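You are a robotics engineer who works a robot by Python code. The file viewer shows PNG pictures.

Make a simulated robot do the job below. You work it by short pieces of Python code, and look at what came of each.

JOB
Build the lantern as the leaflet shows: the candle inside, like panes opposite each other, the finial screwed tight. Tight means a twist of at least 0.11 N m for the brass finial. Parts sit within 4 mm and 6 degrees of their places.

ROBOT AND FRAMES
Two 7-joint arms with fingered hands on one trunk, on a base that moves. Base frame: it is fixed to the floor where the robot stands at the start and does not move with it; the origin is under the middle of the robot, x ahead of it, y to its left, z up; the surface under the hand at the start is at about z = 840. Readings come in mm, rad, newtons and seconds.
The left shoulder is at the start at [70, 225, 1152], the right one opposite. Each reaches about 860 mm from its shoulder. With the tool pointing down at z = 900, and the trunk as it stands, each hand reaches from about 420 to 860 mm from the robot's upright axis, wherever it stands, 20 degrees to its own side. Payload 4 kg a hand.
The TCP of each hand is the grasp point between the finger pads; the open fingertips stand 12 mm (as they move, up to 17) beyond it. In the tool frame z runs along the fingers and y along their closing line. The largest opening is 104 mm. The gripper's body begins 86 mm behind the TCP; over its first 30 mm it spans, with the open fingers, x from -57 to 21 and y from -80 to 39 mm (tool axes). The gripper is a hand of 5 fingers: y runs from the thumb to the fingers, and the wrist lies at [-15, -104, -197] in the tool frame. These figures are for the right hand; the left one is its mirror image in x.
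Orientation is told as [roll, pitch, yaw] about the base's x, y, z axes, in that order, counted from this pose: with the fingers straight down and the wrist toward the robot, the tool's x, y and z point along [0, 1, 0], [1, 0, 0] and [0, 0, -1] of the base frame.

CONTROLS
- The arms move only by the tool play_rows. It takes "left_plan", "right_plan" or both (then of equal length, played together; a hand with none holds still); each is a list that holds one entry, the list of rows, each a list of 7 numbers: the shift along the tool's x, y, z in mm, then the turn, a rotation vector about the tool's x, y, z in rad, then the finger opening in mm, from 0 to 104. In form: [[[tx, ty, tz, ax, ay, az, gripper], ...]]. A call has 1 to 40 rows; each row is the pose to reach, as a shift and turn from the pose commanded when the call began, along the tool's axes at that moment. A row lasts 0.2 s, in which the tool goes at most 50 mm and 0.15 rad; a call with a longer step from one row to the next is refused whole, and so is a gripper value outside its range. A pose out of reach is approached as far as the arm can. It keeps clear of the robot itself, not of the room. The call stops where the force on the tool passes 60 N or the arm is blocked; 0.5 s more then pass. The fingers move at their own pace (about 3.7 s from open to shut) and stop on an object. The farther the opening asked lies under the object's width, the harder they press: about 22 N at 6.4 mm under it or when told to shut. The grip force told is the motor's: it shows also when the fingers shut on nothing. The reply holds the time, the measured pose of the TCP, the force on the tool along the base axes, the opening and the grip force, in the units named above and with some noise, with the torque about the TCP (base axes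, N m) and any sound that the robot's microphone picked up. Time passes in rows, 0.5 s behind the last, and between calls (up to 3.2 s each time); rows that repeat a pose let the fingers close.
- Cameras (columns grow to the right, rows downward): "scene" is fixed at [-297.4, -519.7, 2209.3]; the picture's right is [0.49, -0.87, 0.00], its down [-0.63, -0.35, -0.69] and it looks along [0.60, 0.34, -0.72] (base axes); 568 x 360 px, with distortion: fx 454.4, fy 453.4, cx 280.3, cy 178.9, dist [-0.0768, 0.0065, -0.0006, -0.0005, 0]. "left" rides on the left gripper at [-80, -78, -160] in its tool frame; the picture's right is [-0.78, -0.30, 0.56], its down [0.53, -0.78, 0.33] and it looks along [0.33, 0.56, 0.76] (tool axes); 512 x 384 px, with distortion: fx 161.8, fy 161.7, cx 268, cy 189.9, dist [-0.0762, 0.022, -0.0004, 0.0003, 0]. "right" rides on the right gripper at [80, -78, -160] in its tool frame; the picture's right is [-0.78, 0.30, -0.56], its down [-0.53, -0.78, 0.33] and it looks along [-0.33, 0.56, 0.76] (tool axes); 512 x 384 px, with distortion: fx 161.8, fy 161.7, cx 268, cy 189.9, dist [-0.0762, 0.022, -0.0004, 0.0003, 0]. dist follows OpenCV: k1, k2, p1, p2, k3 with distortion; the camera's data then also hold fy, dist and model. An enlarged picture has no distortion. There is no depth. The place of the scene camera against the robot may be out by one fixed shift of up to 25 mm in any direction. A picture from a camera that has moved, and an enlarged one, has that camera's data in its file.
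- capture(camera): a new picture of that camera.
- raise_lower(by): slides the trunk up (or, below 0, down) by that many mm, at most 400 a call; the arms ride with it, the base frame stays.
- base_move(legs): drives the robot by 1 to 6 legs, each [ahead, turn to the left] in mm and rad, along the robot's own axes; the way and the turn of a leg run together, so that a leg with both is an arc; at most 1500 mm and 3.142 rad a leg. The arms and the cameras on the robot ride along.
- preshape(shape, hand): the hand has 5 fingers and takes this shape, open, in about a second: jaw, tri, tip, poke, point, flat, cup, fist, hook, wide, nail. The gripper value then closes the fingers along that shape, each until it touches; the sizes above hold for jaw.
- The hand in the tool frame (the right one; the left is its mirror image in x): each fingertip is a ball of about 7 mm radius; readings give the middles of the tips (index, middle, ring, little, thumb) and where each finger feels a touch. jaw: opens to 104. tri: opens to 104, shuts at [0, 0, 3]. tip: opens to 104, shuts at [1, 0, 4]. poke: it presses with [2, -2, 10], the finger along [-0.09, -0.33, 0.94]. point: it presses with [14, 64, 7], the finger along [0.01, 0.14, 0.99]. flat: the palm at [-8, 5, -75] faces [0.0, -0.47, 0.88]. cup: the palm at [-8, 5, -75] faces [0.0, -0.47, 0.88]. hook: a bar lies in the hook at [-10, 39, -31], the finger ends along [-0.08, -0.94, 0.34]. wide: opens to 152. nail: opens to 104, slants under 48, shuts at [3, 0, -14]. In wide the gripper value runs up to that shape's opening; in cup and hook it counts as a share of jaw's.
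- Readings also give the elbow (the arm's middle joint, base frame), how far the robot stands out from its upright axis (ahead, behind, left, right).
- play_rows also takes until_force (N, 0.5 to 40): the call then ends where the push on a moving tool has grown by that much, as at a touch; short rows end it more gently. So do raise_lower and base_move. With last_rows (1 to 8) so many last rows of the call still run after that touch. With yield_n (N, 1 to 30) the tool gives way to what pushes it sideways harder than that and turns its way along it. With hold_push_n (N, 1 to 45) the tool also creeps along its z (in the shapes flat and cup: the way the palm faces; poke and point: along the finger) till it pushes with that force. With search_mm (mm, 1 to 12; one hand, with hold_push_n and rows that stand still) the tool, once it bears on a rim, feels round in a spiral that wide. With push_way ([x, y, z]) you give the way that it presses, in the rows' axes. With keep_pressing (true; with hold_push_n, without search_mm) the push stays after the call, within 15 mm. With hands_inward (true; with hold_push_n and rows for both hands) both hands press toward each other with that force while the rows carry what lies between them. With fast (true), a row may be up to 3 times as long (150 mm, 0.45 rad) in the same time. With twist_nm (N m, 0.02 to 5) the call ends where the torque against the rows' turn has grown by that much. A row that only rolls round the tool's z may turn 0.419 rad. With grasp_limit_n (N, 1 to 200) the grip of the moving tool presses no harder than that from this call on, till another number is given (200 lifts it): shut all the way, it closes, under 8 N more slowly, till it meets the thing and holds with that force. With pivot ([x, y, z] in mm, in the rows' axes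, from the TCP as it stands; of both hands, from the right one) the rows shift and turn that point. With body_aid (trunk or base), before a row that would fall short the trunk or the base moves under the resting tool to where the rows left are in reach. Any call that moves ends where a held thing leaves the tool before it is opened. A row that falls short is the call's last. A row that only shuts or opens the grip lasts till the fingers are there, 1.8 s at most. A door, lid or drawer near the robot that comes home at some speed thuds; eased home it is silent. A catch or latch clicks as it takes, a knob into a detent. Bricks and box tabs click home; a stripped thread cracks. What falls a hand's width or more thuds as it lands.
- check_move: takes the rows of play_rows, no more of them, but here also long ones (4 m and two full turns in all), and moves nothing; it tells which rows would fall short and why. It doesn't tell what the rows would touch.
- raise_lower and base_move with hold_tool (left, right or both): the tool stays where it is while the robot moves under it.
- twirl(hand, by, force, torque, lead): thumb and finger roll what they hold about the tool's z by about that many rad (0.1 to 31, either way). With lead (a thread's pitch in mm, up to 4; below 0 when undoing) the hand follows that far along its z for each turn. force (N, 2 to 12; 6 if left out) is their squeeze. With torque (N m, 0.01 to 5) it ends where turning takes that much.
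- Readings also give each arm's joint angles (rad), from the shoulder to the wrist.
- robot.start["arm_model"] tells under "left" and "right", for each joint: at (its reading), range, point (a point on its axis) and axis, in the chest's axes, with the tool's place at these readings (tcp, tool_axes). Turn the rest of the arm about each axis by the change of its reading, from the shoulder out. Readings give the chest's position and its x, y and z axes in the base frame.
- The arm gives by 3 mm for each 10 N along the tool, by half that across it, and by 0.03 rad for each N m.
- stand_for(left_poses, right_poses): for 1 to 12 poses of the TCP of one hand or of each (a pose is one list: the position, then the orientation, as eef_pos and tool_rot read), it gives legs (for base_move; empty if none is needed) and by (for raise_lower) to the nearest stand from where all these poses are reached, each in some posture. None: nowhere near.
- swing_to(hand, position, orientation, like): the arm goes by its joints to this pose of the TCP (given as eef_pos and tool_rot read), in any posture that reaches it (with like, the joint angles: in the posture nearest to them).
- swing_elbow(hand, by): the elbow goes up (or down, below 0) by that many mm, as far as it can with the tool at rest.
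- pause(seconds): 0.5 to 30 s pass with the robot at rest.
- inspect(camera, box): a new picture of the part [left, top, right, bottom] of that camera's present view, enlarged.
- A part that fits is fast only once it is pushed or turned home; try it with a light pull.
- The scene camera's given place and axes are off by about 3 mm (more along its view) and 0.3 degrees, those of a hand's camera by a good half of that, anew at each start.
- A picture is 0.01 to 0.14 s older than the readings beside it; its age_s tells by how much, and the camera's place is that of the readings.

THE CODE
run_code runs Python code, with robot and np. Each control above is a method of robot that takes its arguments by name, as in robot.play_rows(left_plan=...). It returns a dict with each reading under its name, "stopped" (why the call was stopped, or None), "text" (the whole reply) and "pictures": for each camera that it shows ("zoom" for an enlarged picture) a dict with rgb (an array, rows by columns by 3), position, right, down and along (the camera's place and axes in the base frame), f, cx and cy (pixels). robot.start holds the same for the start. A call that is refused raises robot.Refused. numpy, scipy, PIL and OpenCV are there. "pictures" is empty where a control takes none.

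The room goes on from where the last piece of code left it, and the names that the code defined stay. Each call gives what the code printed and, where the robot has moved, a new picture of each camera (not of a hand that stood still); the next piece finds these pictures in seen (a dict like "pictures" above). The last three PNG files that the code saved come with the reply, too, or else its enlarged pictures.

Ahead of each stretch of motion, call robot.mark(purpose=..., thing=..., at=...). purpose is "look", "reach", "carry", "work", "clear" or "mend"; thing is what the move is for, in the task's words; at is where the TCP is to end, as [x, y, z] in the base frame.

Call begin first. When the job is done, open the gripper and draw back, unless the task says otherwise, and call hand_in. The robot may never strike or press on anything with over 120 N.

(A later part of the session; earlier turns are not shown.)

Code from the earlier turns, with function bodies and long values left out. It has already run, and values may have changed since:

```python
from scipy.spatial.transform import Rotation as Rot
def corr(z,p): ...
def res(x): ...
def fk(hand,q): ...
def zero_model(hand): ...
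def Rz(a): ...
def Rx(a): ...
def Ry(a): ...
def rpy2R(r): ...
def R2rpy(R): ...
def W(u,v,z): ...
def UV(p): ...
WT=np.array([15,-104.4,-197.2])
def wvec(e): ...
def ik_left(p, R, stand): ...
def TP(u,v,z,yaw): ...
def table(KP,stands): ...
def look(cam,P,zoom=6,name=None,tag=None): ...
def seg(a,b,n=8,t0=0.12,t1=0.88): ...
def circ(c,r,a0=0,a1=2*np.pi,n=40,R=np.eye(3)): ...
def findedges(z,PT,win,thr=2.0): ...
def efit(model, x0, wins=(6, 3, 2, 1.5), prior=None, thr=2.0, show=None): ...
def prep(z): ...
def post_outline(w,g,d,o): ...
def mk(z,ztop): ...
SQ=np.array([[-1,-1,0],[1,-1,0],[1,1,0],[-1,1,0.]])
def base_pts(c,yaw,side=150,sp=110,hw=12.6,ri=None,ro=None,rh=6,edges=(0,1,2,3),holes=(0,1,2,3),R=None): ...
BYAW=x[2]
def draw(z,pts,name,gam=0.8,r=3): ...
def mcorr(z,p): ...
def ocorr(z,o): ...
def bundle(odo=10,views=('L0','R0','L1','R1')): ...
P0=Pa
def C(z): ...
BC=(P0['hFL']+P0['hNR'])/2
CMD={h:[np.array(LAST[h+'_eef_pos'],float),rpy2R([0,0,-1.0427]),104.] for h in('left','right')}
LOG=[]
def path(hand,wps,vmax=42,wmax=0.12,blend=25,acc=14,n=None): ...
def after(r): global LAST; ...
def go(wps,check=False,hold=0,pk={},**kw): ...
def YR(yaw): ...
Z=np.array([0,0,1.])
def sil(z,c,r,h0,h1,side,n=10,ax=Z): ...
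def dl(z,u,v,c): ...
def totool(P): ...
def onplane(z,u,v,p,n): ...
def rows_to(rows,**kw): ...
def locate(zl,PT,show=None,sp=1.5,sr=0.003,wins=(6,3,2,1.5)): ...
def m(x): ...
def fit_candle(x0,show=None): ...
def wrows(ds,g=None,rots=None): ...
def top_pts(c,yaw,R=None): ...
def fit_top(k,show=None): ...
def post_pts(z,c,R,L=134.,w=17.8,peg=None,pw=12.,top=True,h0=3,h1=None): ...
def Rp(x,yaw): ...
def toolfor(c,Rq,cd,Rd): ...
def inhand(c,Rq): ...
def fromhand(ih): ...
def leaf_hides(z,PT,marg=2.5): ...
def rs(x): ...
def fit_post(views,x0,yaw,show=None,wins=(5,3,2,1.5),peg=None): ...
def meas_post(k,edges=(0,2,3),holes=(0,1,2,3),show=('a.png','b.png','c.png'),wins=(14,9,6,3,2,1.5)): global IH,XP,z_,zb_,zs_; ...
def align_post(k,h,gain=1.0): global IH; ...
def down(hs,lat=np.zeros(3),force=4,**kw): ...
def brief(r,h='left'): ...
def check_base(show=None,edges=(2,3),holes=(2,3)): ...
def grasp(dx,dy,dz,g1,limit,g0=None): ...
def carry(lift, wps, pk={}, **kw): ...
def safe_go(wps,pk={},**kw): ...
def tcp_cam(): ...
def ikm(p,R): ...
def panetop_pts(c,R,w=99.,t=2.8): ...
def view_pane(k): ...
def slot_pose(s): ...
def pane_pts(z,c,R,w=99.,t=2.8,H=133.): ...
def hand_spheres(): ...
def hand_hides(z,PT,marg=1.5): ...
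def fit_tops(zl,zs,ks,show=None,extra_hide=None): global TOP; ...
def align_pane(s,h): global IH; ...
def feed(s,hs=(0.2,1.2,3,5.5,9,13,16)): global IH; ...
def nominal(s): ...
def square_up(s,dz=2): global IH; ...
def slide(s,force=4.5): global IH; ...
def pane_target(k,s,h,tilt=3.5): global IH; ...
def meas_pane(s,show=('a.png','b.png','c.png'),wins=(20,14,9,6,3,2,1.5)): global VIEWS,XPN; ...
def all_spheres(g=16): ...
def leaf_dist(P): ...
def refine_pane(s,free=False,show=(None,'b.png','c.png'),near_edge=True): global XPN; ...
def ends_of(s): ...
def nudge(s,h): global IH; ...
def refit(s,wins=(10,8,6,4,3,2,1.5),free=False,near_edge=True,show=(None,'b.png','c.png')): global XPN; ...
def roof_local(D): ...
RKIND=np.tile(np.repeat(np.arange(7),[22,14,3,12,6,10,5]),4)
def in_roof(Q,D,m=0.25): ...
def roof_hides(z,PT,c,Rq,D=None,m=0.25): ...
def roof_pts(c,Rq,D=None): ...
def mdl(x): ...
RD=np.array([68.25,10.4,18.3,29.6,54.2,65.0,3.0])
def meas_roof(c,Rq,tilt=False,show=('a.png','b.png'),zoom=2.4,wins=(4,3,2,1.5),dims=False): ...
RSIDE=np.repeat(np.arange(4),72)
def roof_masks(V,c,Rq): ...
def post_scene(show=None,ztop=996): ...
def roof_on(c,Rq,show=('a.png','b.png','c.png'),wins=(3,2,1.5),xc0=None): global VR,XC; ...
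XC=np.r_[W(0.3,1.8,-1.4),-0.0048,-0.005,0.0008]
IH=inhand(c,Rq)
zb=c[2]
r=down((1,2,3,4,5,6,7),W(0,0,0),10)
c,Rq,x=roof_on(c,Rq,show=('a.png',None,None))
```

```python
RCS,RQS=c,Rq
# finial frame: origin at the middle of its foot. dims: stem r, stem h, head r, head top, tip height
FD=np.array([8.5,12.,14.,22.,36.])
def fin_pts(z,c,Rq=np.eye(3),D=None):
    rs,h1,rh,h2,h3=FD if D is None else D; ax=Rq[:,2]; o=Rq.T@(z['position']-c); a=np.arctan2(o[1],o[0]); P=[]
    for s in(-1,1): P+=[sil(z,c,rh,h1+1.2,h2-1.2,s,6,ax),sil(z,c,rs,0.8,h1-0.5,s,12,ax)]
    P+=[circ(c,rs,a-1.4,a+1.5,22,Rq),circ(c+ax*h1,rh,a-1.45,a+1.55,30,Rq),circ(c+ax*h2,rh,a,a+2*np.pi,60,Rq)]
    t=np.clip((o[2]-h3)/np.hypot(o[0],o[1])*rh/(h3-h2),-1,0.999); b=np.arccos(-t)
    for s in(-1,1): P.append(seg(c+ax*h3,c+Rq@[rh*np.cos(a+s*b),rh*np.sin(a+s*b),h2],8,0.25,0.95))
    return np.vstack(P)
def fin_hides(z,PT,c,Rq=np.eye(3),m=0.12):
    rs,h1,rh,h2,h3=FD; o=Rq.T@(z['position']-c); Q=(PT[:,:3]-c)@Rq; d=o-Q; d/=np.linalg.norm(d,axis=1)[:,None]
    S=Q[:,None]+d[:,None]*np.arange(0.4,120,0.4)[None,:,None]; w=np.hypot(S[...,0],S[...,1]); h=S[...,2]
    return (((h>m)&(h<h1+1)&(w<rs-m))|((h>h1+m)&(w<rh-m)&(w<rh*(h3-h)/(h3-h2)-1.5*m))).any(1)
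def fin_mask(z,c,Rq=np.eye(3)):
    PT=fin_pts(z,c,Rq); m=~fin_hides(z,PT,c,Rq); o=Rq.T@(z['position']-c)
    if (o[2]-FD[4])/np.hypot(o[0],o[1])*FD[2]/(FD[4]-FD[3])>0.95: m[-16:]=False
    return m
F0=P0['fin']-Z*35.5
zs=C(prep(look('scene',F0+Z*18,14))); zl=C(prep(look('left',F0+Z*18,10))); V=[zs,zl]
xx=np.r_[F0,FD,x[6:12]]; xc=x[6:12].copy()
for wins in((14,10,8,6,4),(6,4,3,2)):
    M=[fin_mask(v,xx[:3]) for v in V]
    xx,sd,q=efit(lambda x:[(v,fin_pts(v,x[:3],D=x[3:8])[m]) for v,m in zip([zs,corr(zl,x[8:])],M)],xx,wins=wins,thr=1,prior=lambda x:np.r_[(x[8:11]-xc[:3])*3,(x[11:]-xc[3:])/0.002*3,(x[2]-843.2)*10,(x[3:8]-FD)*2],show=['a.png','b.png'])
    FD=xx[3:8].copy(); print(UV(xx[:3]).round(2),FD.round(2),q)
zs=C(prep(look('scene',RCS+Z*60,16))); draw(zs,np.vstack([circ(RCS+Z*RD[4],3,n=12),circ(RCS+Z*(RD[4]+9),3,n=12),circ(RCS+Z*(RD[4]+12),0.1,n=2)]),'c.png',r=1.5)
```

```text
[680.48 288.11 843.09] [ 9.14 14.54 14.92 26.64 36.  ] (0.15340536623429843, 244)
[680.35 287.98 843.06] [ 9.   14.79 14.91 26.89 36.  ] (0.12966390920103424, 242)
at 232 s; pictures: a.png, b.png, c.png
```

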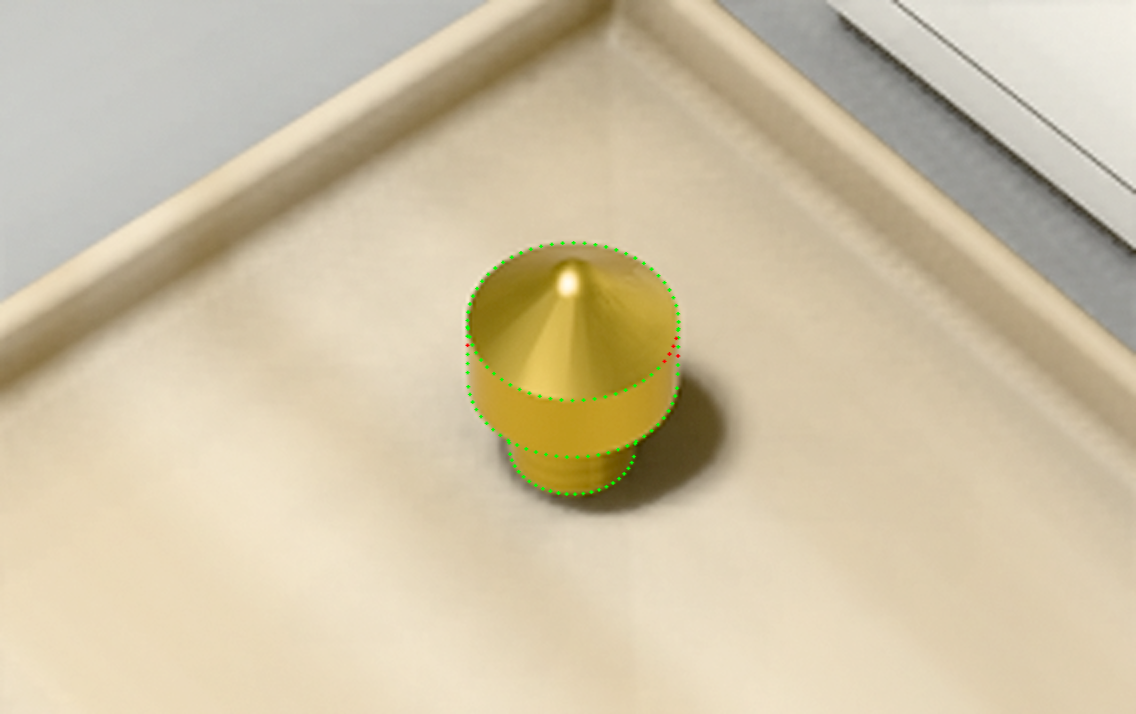

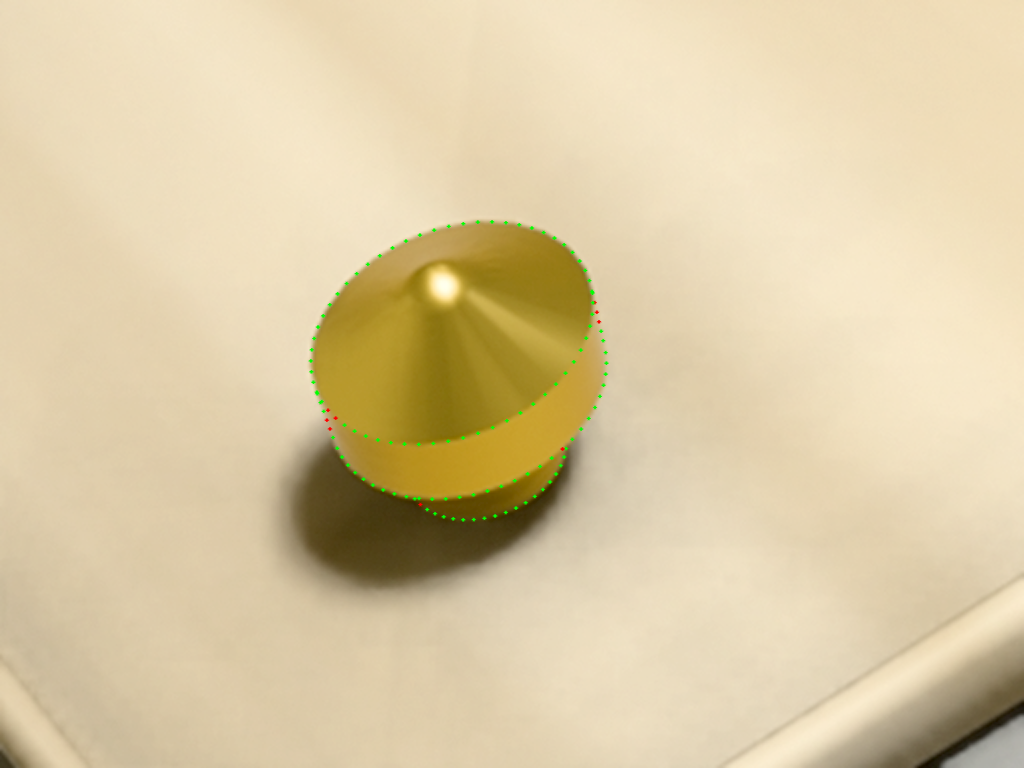

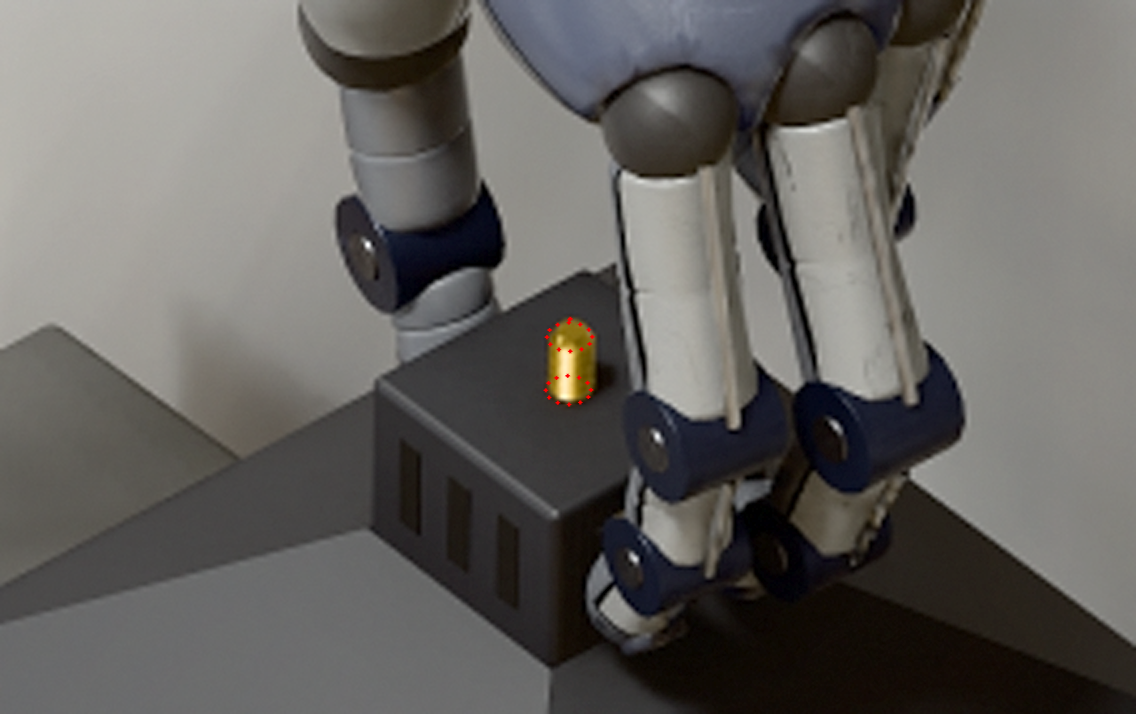

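```python
FD[4]=38.; F0=xx[:3].copy()
p,R,_=CMD['left']
robot.mark(purpose="clear",thing="roof",at=(p+W(-25,-5,60)).tolist())
rows=wrows([Z*3,Z*6]); rows+=wrows([Z*6],g=47)+wrows([Z*10,Z*22,Z*38,W(-8,-2,52),W(-20,-4,58),W(-25,-5,60)],g=47)
r=rows_to(rows)
robot.mark(purpose="reach",thing="finial",at=(F0+Z*24.5).tolist())
r=robot.preshape(shape='tip',hand='left'); CMD['left'][2]=104; after(r)
RL=YR(-40)
wps=[(W(735,385,1085),YR(-75),70),(F0+W(2,8,125),RL,44),(F0+Z*56,RL,44)]
r=safe_go(wps,pk=dict(blend=35,acc=11))
def meas_fin(c,Rq=np.eye(3),xc=np.zeros(6),zp=None,wins=(10,8,6,4,3,2),show=('a.png','b.png'),tilt=1e-4):
    zs=C(prep(look('scene',c+Z*18,12))); zl=C(prep(look('left',c+Z*18,6))); V=[zs,zl]
    M=[fin_mask(v,c,Rq)&~hand_hides(v,fin_pts(v,c,Rq),2) for v in V]
    RR=lambda x:Rot.from_rotvec([x[3],x[4],0]).as_matrix()@Rq
    x,sd,q=efit(lambda x:[(v,fin_pts(v,x[:3],RR(x))[m]) for v,m in zip([zs,corr(zl,x[5:])],M)],np.r_[c,0,0,xc],wins=wins,thr=1,prior=lambda x:np.r_[(x[5:8]-xc[:3])*3,(x[8:]-xc[3:])/0.002*3,(x[2]-(zp or c[2]))*(10 if zp else 1),x[3:5]/tilt],show=show)
    print('finial',UV(x[:3]).round(2),'tilt',np.degrees(x[3:5]).round(2),'cam',UV(x[5:8]).round(1),(x[8:]*1e3).round(1),q,[int(m.sum()) for m in M]); return x[:3],RR(x),x
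f,Rf,x=meas_fin(F0,zp=843.1); t,R=tcp_cam(); print('finial - tcp',UV(f-t-x[5:8]).round(1),'in tool',(R.T@(f-t-x[5:8])).round(1))
```

```text
t 234.9 stop - | uvz [ 826.4  424.7 1100. ] cmd [ 825.8  425.1 1100.4] rpy [ -0.17   0.11 -92.28] F [0.6, -0.6, -0.5] T [0.0, -0.01, -0.02] gap 47.6 grip 0.1
   q [1.691, 1.114, -1.717, 0.995, 2.21, -1.257, -1.127] elb [ 574.  678. 1298.] tips [[-8.9, 29.3, 4.0], [8.6, 30.7, 3.5], [0.1, -32.8, 2.9]]
t 235.8 stop - | uvz [ 826.9  424.4 1099.8] cmd [ 825.8  425.1 1100.4] rpy [ -0.23   0.06 -92.28] F [0.5, -0.3, -0.7] T [-0.03, 0.02, 0.04] gap 96.3 grip 0.1
   q [1.689, 1.112, -1.717, 0.991, 2.211, -1.258, -1.131] elb [ 574.  678. 1298.] tips [[-1.0, 57.3, 2.1], [9.2, -4.5, -43.6], [-0.1, -59.3, 2.4]]
t 239.1 stop - | uvz [681.8 288.1 897.9] cmd [680.3 288.  899.1] rpy [  0.     0.11 -40.14] F [0.0, -0.5, 0.7] T [0.02, 0.04, 0.02] gap 43.9 grip 0.1
   q [1.443, 0.97, -1.991, 1.763, 0.661, -0.756, 1.312] elb [ 588.  637. 1250.] tips [[0.5, 29.3, 4.3], [8.5, -4.1, -47.2], [0.0, -29.9, 2.4]]
finial [680.25 288.04 843.14] tilt [0. 0.] cam [ 0.5 -0.5 -0.4] [-0.4 -0.5 -0.2] (0.1258162597487639, 237) [126, 112]
finial - tcp [ -0.   -0.3 -53.1] in tool [-0.2  0.4 53.1]
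at 239 s; pictures: scene, left, a.png, b.png
```

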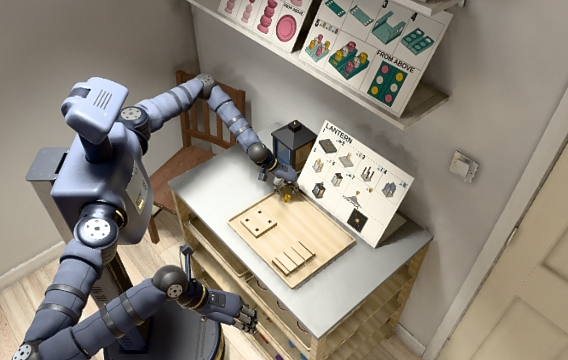

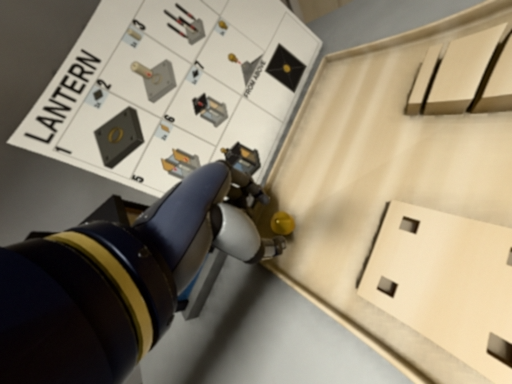

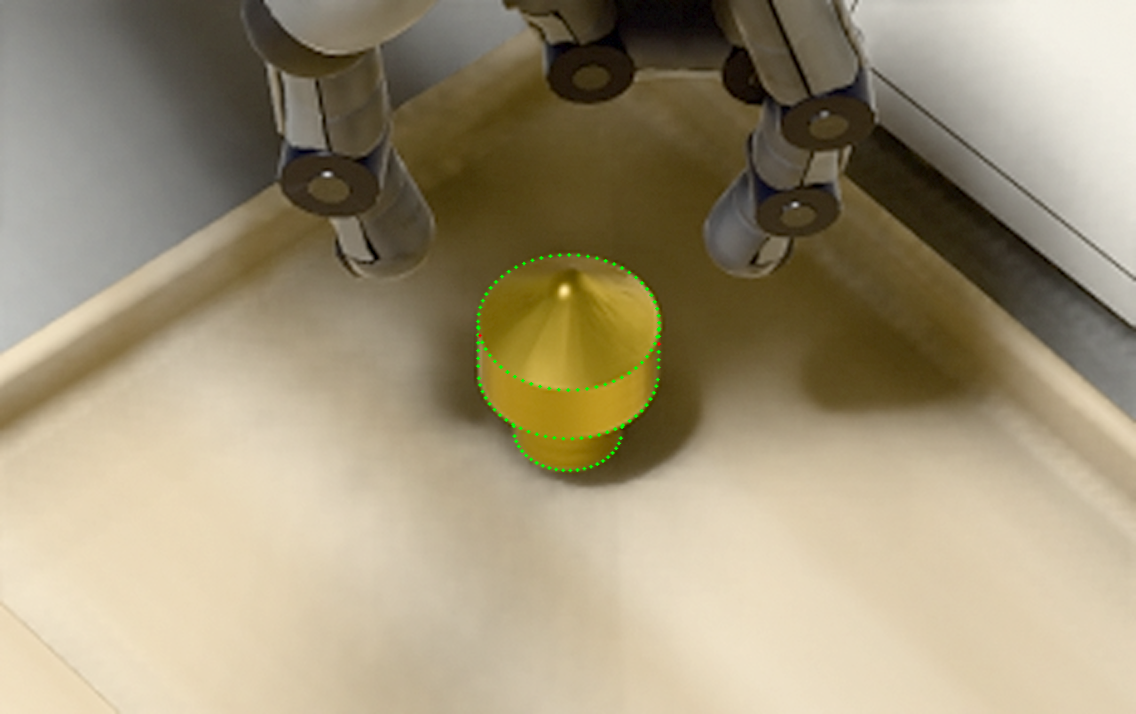

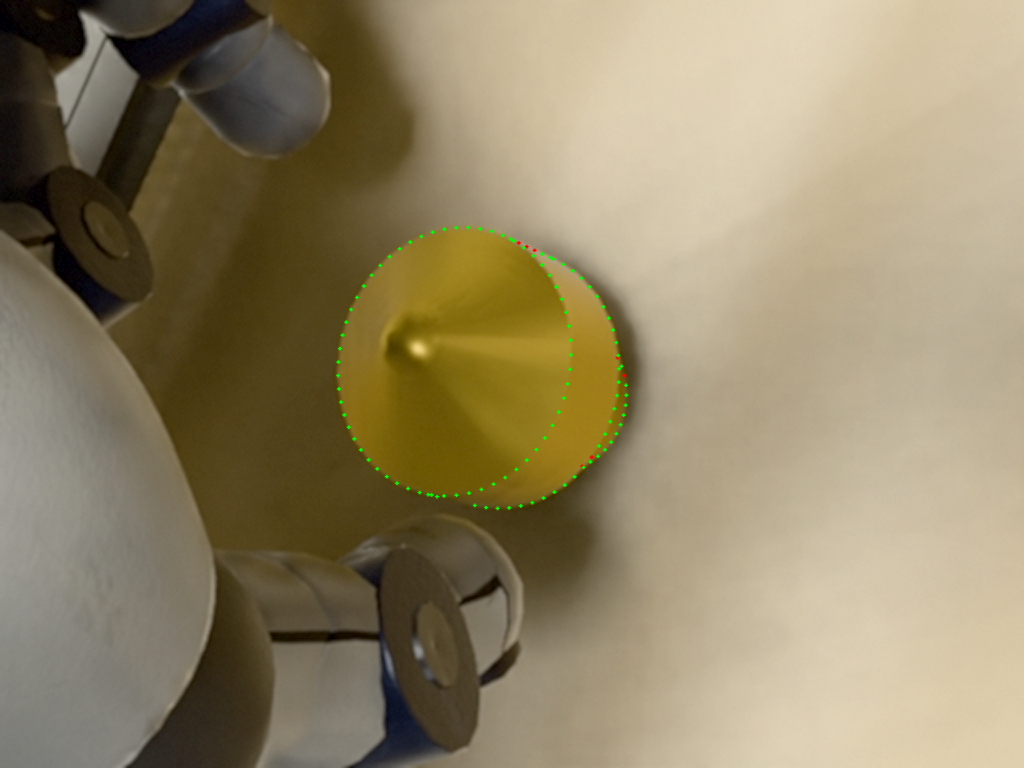

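```python
F0=f
rows=wrows([W(0,0,-3),W(0,-0.2,-11),W(0,-0.2,-20),W(0,-0.2,-26),W(0,-0.2,-28.6),W(0,-0.2,-28.6),W(0,-0.2,-28.6)])
for rw,g in zip(rows,(44,44,39,39,39,39,20)): rw[6]=g
r=rows_to(rows,grasp_limit_n=8)
f,Rf,x=meas_fin(F0,zp=843.1,tilt=0.01,wins=(8,6,4,3,2)); t,R=tcp_cam(); print('in tool',(R.T@(f-t-x[5:8])).round(1))
```

```text
t 241.9 stop - | uvz [680.7 287.7 869.5] cmd [680.3 287.8 870.5] rpy [  0.     0.11 -40.14] F [1.1, 0.8, 0.1] T [0.03, 0.0, 0.0] gap 27.4 grip 8.7
   q [1.372, 0.942, -1.981, 1.71, 0.597, -0.723, 1.354] elb [ 586.  629. 1231.] tips [[0.2, 19.1, 3.6], [9.2, -2.5, -52.7], [-0.1, -20.1, 3.2]]
   + left_mean force [-0.11, -0.03, -0.01]
   + left_touch [[-0.1, 15.4, 4.3], None, None, None, [-0.8, -14.7, 3.0]]
finial [679.89 288.28 843.35] tilt [-0.22 -0.17] cam [ 0.9  1.1 -1.4] [ 0.4 -0.2  0.5] (0.1353220527811092, 166) [90, 76]
in tool [-0.1  0.1 25.6]
at 242 s; pictures: scene, left, a.png, b.png
```

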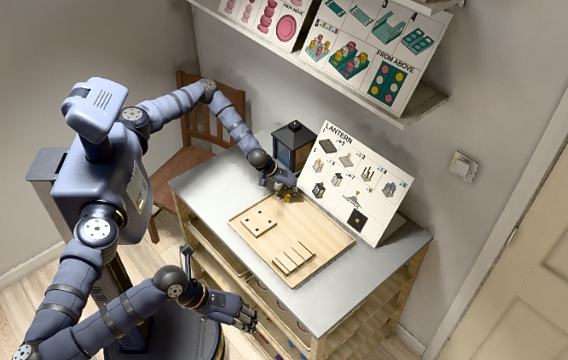

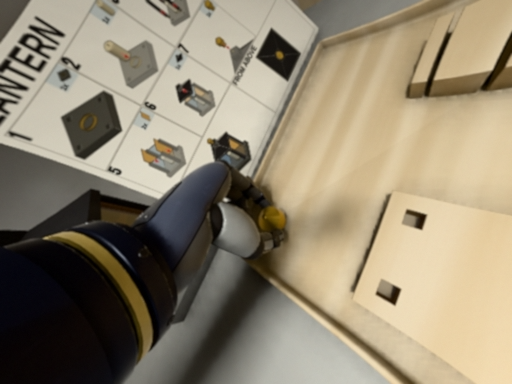

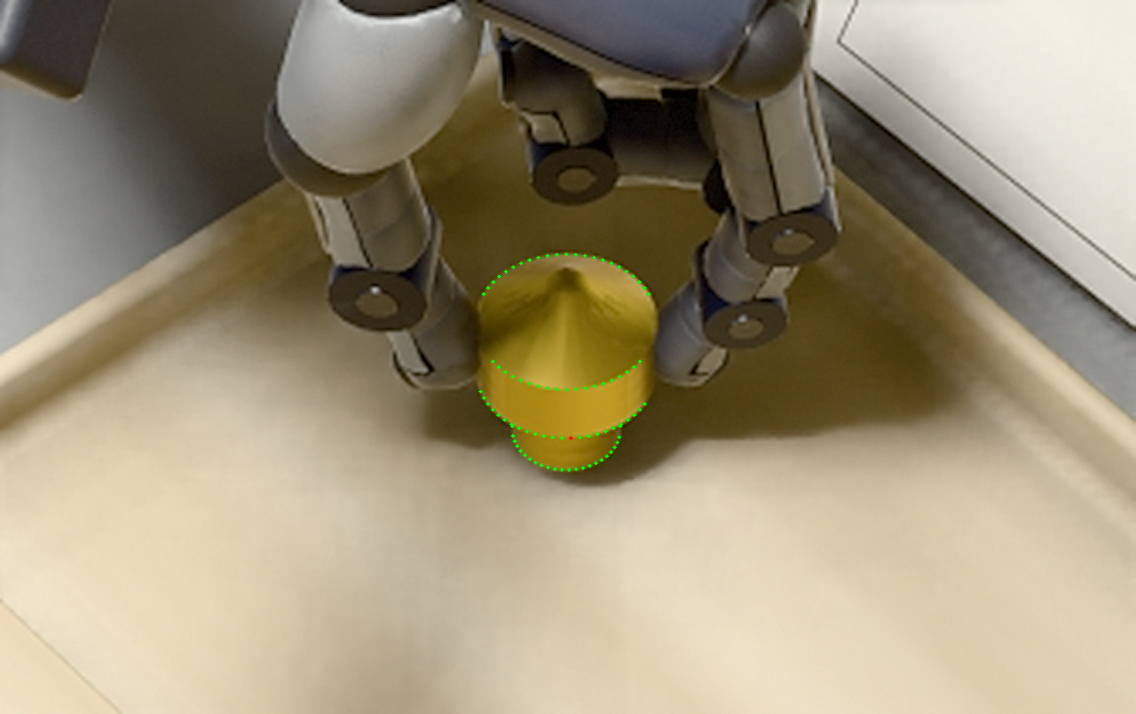

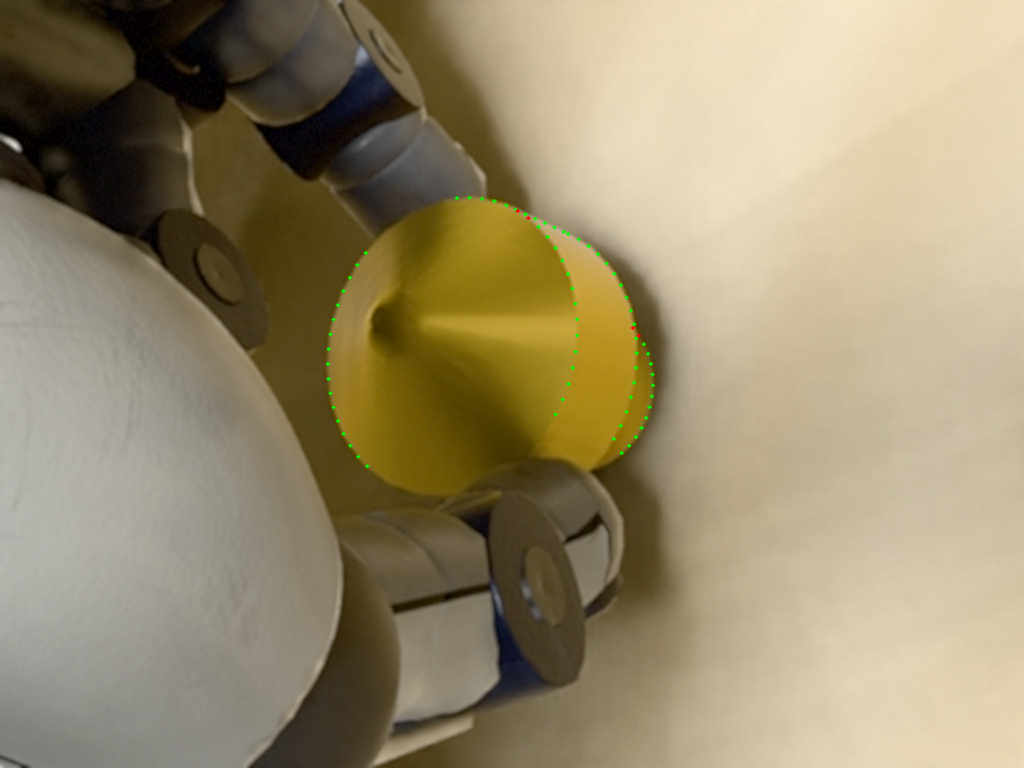

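```python
IH=inhand(f,np.eye(3)); STUD=RCS+Z*(RD[4]+11)
pt,Rt=toolfor(f,np.eye(3),STUD+Z*6+W(-0.3,-0.6,0),Rz(np.radians(15))); print(UV(pt),ikm(pt,Rt),UV(pt+Rt@WT))
robot.mark(purpose="carry",thing="finial",at=(pt-Z*9).tolist())
p=CMD['left'][0]
r=carry((3,9,17),[(p+W(6,10,120),),(W(745,370,1108),Rt),(W(820,418,1112),),(pt,)],pk=dict(blend=40,vmax=38,acc=8))
def fin_on(f,Rf,show=('a.png','b.png',None,'c.png'),w0=(14,10,7,5,3),wins=(3,2,1.5),tilt=0.1):
    global RCS,RQS,XC,VF
    c,Rq=RCS,RQS
    zs=C(prep(look('scene',c+Z*25,6))); zl=C(prep(look('left',c+Z*10,2.6)))
    fs=C(prep(look('scene',f+Z*8,12))); fl=C(prep(look('left',f+Z*5,6)))
    V=VF=[fs,fl,zs,zl]; PR=roof_pts(c,Rq)
    MR=[m&~fin_hides(v,PR,f,Rf,-2.5) for v,m in zip(V,roof_masks(V,c,Rq))]
    cam=lambda v,xc:corr(v,xc) if v['cam'][0]=='L' else v
    xc,_,_=efit(lambda x:[(corr(zl,x),PR[MR[3]])],XC,wins=(8,5,3,2),prior=lambda x:np.r_[(x-XC)[:3]/1.5,(x-XC)[3:]/0.002]*3)
    RF=lambda x:Rot.from_rotvec([x[3],x[4],0]).as_matrix()@Rf
    fm=lambda f,Rf:[fin_mask(cam(v,xc),f,Rf)&~hand_hides(v,fin_pts(v,f,Rf),2) for v in V[:2]]
    MF=fm(f,Rf)
    x1,_,_=efit(lambda x:[(cam(v,xc),fin_pts(cam(v,xc),x[:3],RF(x))[m]) for v,m in zip(V,MF)],np.r_[f,0,0],wins=w0,thr=1,prior=lambda x:np.r_[(x[:3]-f),x[3:]/min(tilt,0.02)])
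    MF=fm(x1[:3],RF(x1)); RR=lambda x:Rot.from_rotvec(x[14:17]).as_matrix()@Rq
    def mdl(x):
        PR=roof_pts(x[11:14],RR(x)); o=[]
        for i,v in enumerate(V):
            v=cam(v,x[5:11]); o.append((v,np.vstack([PR[MR[i]&(RKIND==5)],fin_pts(v,x[:3],RF(x))[MF[i]]]) if i<2 else PR[MR[i]]))
        return o
    x,sd,q=efit(mdl,np.r_[x1,xc,c,0,0,0],wins=wins,thr=1.2,prior=lambda x:np.r_[x[3:5]/tilt,(x[5:8]-XC[:3])/1.5*2,(x[8:11]-XC[3:])/0.003*2,(x[13]-1001.25)/0.05],show=show)
    RCS,RQS,XC=x[11:14],RR(x),x[5:11]; f,Rf=x[:3],RF(x)
    print('foot - cap top (uvz)',UV(f-RCS-RQS@[0,0,RD[4]]).round(2),'lean (u,v deg)',np.degrees(UV(Rf[:,2])[:2]).round(2),'| roof',UV(RCS-BC*[1,1,0]).round(2),np.degrees(Rot.from_matrix(Rz(-BYAW)@RQS).as_rotvec()).round(2),'cam',UV(XC[:3]).round(1),(XC[3:]*1e3).round(1),q)
    return f,Rf
XC=np.r_[W(0,1,-1.4),-0.002,-0.002,0]
f,Rf=fin_on(fromhand(IH)[0],np.eye(3))
```

```text
[ 851.053  431.279 1100.052] (np.float64(0.95), array([ 1.59,  1.26, -1.54,  1.47,  1.25, -1.05,  0.55]), array([ 558.,  722., 1281.])) [ 762.774  488.995 1297.252]
t 245.7 stop - | uvz [ 850.9  433.2 1098.9] cmd [ 851.1  431.3 1100.1] rpy [  0.06  -0.06 -25.01] F [1.4, -0.6, -0.1] T [-0.02, 0.0, 0.04] gap 27.0 grip 8.0
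   q [1.838, 1.246, -1.88, 1.47, 1.319, -0.962, 0.585] elb [ 554.  722. 1310.] tips [[0.2, 19.1, 3.6], [9.9, -3.1, -57.9], [-0.1, -20.1, 3.2]]
   + left_touch [[0.4, 15.7, 3.6], None, None, None, [0.0, -14.9, 3.1]]
foot - cap top (uvz) [ 1.36  1.28 16.32] lean (u,v deg) [-1.03  0.09] | roof [   0.37    0.59 1001.26] [0.11 0.01 0.89] cam [ 0.1  1.3 -0.4] [ 0.7 -2.6 -0.2] (0.12775596053363567, 423)
at 246 s; pictures: scene, left, a.png, b.png, c.png
```

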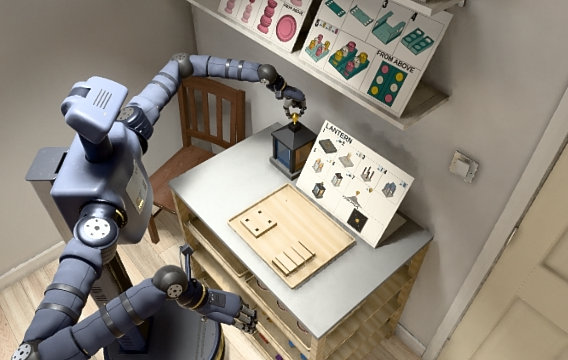

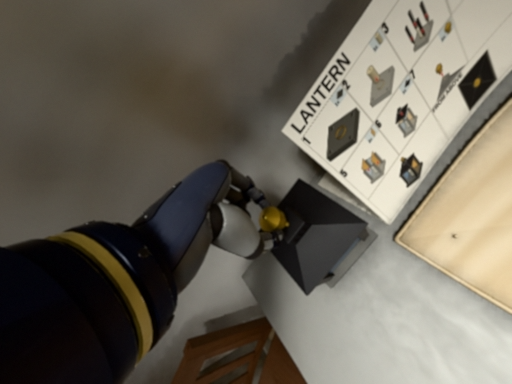

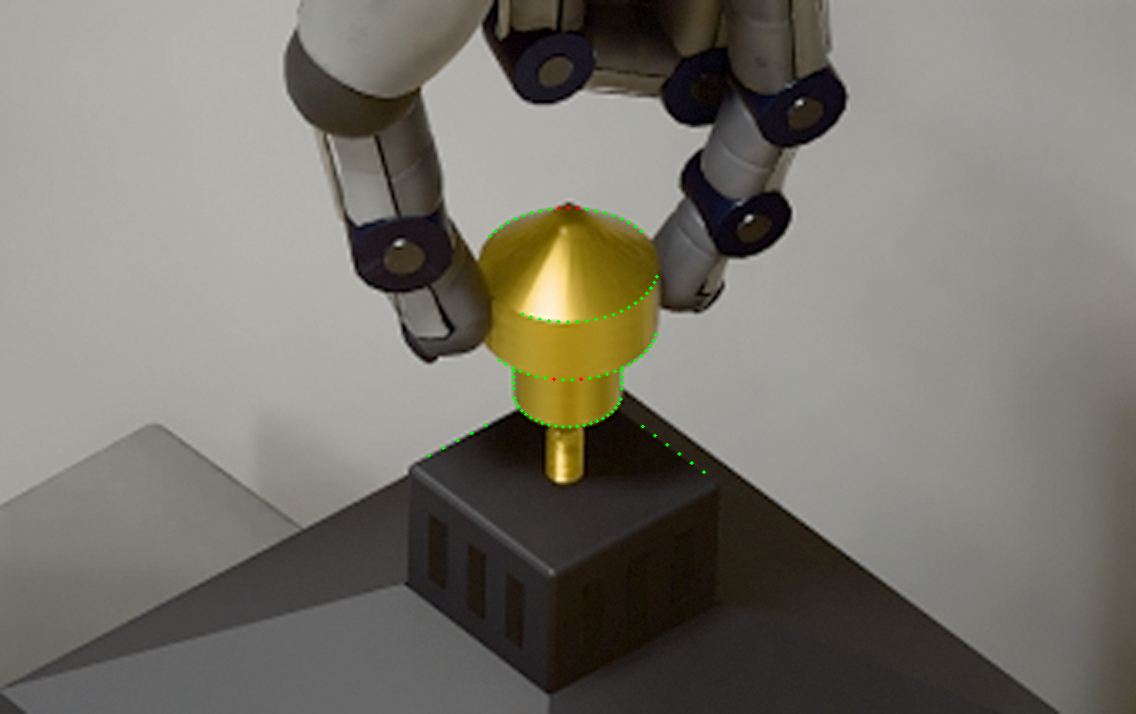

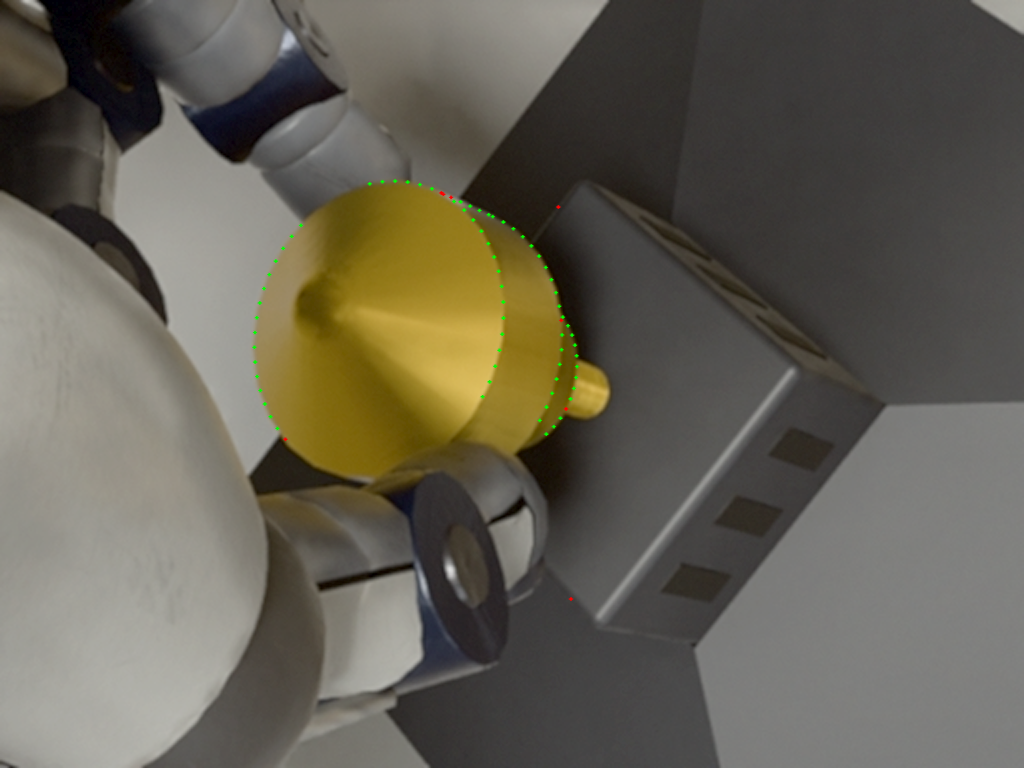

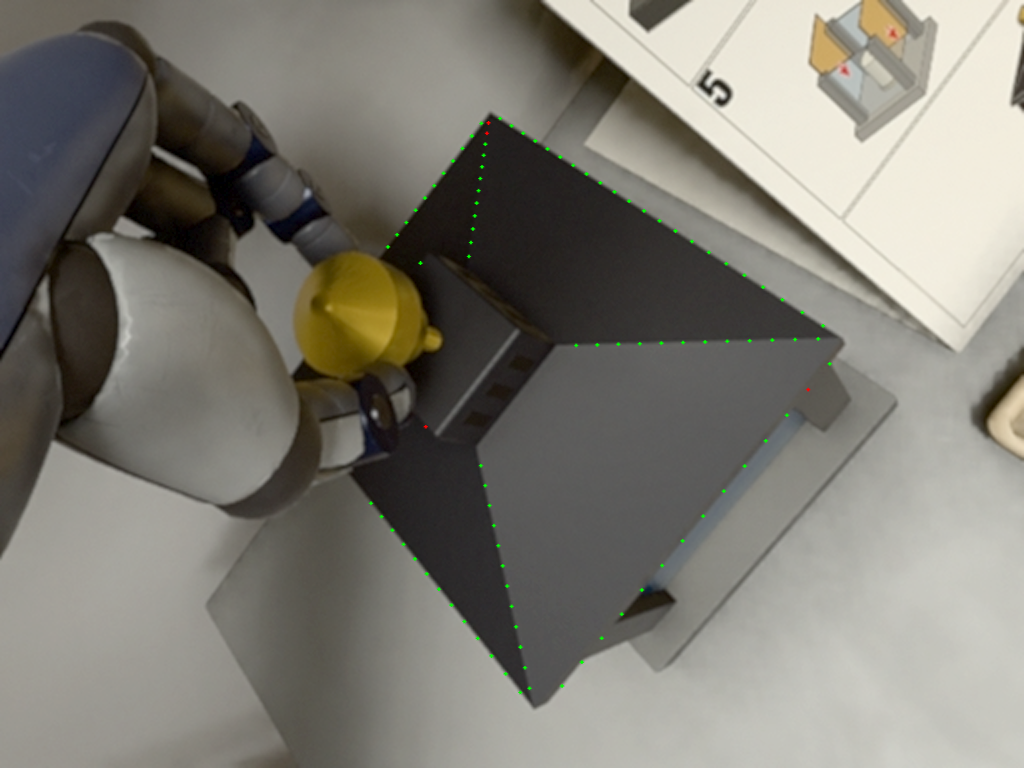

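```python
def stud_fit(f,Rf,show=('a.png','b.png')):
    V=[VF[0],corr(VF[1],XC)]; s0=RCS+RQS@[0,0,RD[4]]
    def pts(z,s,r):
        o=z['position']-s; a=np.arctan2(o[1],o[0]); return np.vstack([circ(s,r,a-1.3,a+1.45,18),sil(z,s,r,0.8,8,1,10),sil(z,s,r,0.8,8,-1,10)])
    M=[~fin_hides(v,pts(v,s0,3),f,Rf,-0.8) for v in V]
    x,sd,q=efit(lambda x:[(v,pts(v,x[:3],x[3])[m]) for v,m in zip(V,M)],np.r_[s0,3],wins=(4,3,2),show=show,prior=lambda x:(x[:3]-s0)/1.0)
    print('stud - model',UV(x[:3]-s0).round(2),'r',x[3].round(2),'foot - stud foot',UV(f-x[:3]).round(2),q,sd.round(2)); return x[:3]
s=stud_fit(f,Rf); t,R=tcp_cam(); 
Rc=Rot.from_rotvec(XC[3:]).as_matrix(); cpos=LOG[-1][2]; t2=cpos+XC[:3]+Rc@(t-cpos); print('in tool',((Rc@R).T@(f-t2)).round(2),((Rc@R).T@(f+Rf[:,2]*21-t2)).round(2))
```

```text
stud - model [-0.2  -0.07  1.24] r 3.08 foot - stud foot [ 1.57  1.35 15.08] (0.10799868509407072, 61) [0.05 0.02 0.06 0.02]
in tool [ 0.08  0.39 25.95] [0.   0.07 4.95]
at 246 s; pictures: a.png, b.png
```

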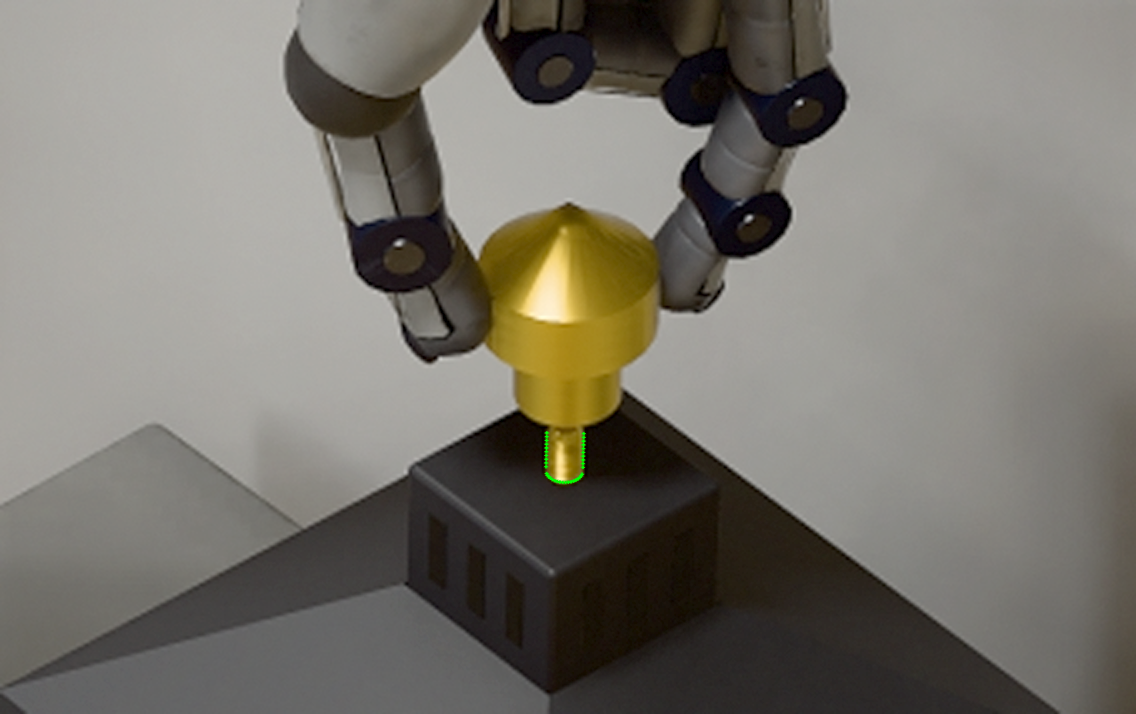

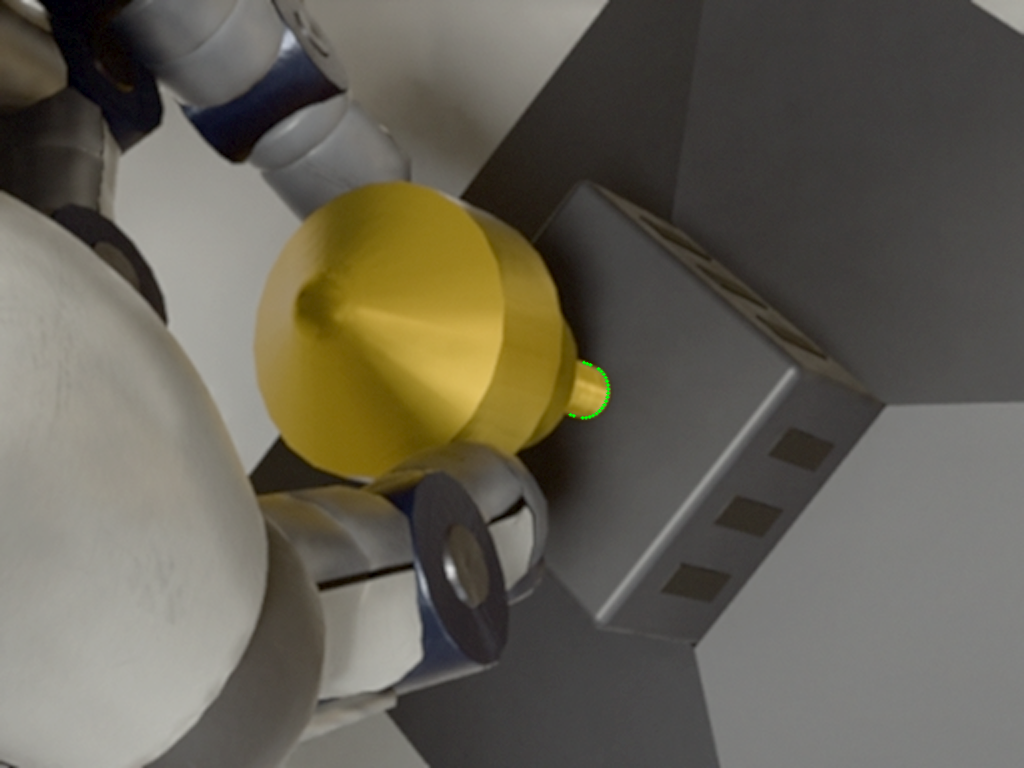

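```python
IH=inhand(f,Rf); d=W(-1.35,-1.3,-3.6)
r=rows_to(wrows([d/2,d]))
f,Rf=fin_on(*fromhand(IH),w0=(8,6,4,3),show=None); s=stud_fit(f,Rf)
```

```text
t 246.3 stop - | uvz [ 851.3  431.5 1097.2] cmd [ 849.7  430.  1096.5] rpy [  0.06  -0.06 -25.01] F [-0.2, 0.4, 0.1] T [0.02, 0.03, 0.01] gap 27.0 grip 8.7
   q [1.834, 1.244, -1.88, 1.473, 1.312, -0.958, 0.595] elb [ 557.  718. 1308.] tips [[0.2, 19.1, 3.6], [9.9, -3.1, -57.9], [-0.1, -20.1, 3.2]]
   + left_touch [[0.8, 14.6, 3.9], None, None, None, [-1.0, -15.3, 2.6]]
foot - cap top (uvz) [ 0.57 -0.6  14.64] lean (u,v deg) [-1.08  0.2 ] | roof [   0.37    0.6  1001.26] [ 0.13 -0.01  0.88] cam [ 0.9  0.9 -0.9] [ 0.7 -0.3 -0.1] (0.11853975754787416, 425)
stud - model [-0.13 -0.09  1.2 ] r 3.02 foot - stud foot [ 0.71 -0.51 13.44] (0.06337569888596495, 47) [0.05 0.03 0.07 0.02]
at 246 s; pictures: scene, a.png, b.png
```

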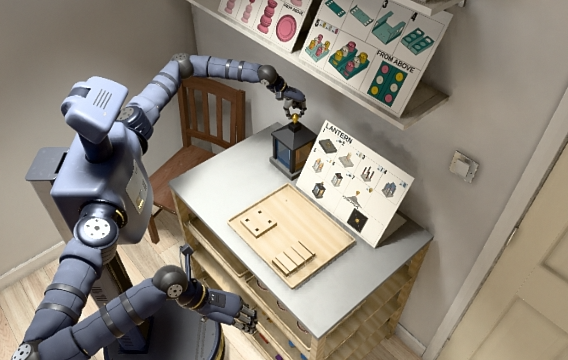

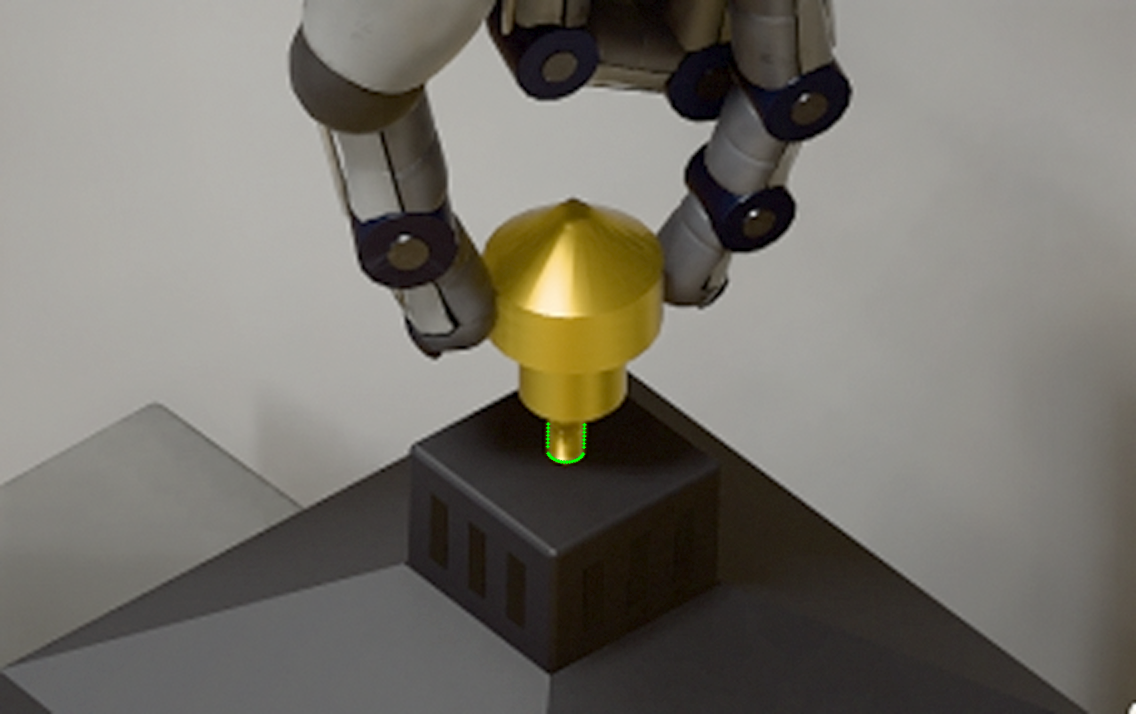

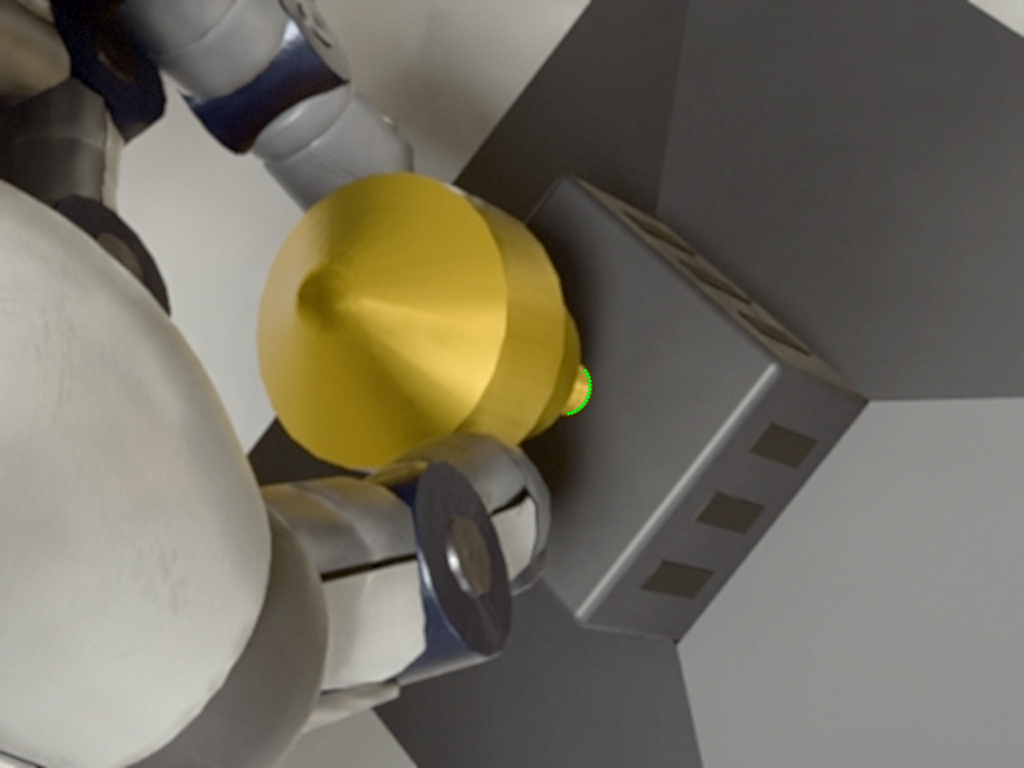

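```python
IH=inhand(f,Rf)
r=down((1,2,3,4,5,6,7,8,9,10,11,12,13,14),W(-0.45,0.5,0),2.5)
t,R=tcp_cam(); f,Rf=fin_on(t+XC[:3]+R@[0.08,0.39,25.95],Rf,w0=(10,8,6,4,3),show=('a.png','b.png',None,None))
```

```text
t 249.4 stop stopped in row 13 (left hand): the force on the tool changed by as much as was asked; the  | uvz [ 848.8  431.5 1089.1] cmd [ 849.3  430.5 1082.5] rpy [  0.06  -0.06 -25.01] F [0.1, 0.5, 0.5] T [-0.01, -0.01, -0.03] gap 27.3 grip 7.7
   q [1.813, 1.246, -1.881, 1.477, 1.302, -0.939, 0.606] elb [ 555.  722. 1304.] tips [[-0.3, 19.6, 4.2], [9.9, -3.1, -57.9], [-0.1, -20.3, 2.1]]
   + left_touch [[0.1, 14.4, 3.4], None, None, None, [0.2, -14.7, 1.9]]
went down 8.1
foot - cap top (uvz) [-0.26 -0.24  4.94] lean (u,v deg) [0.11 0.09] | roof [   0.39    0.59 1001.26] [0.09 0.04 0.81] cam [ 1.8  0.5 -0.5] [ 2.6 -1.  -1.3] (0.13264045504180338, 416)
at 249 s; pictures: scene, left, a.png, b.png
```

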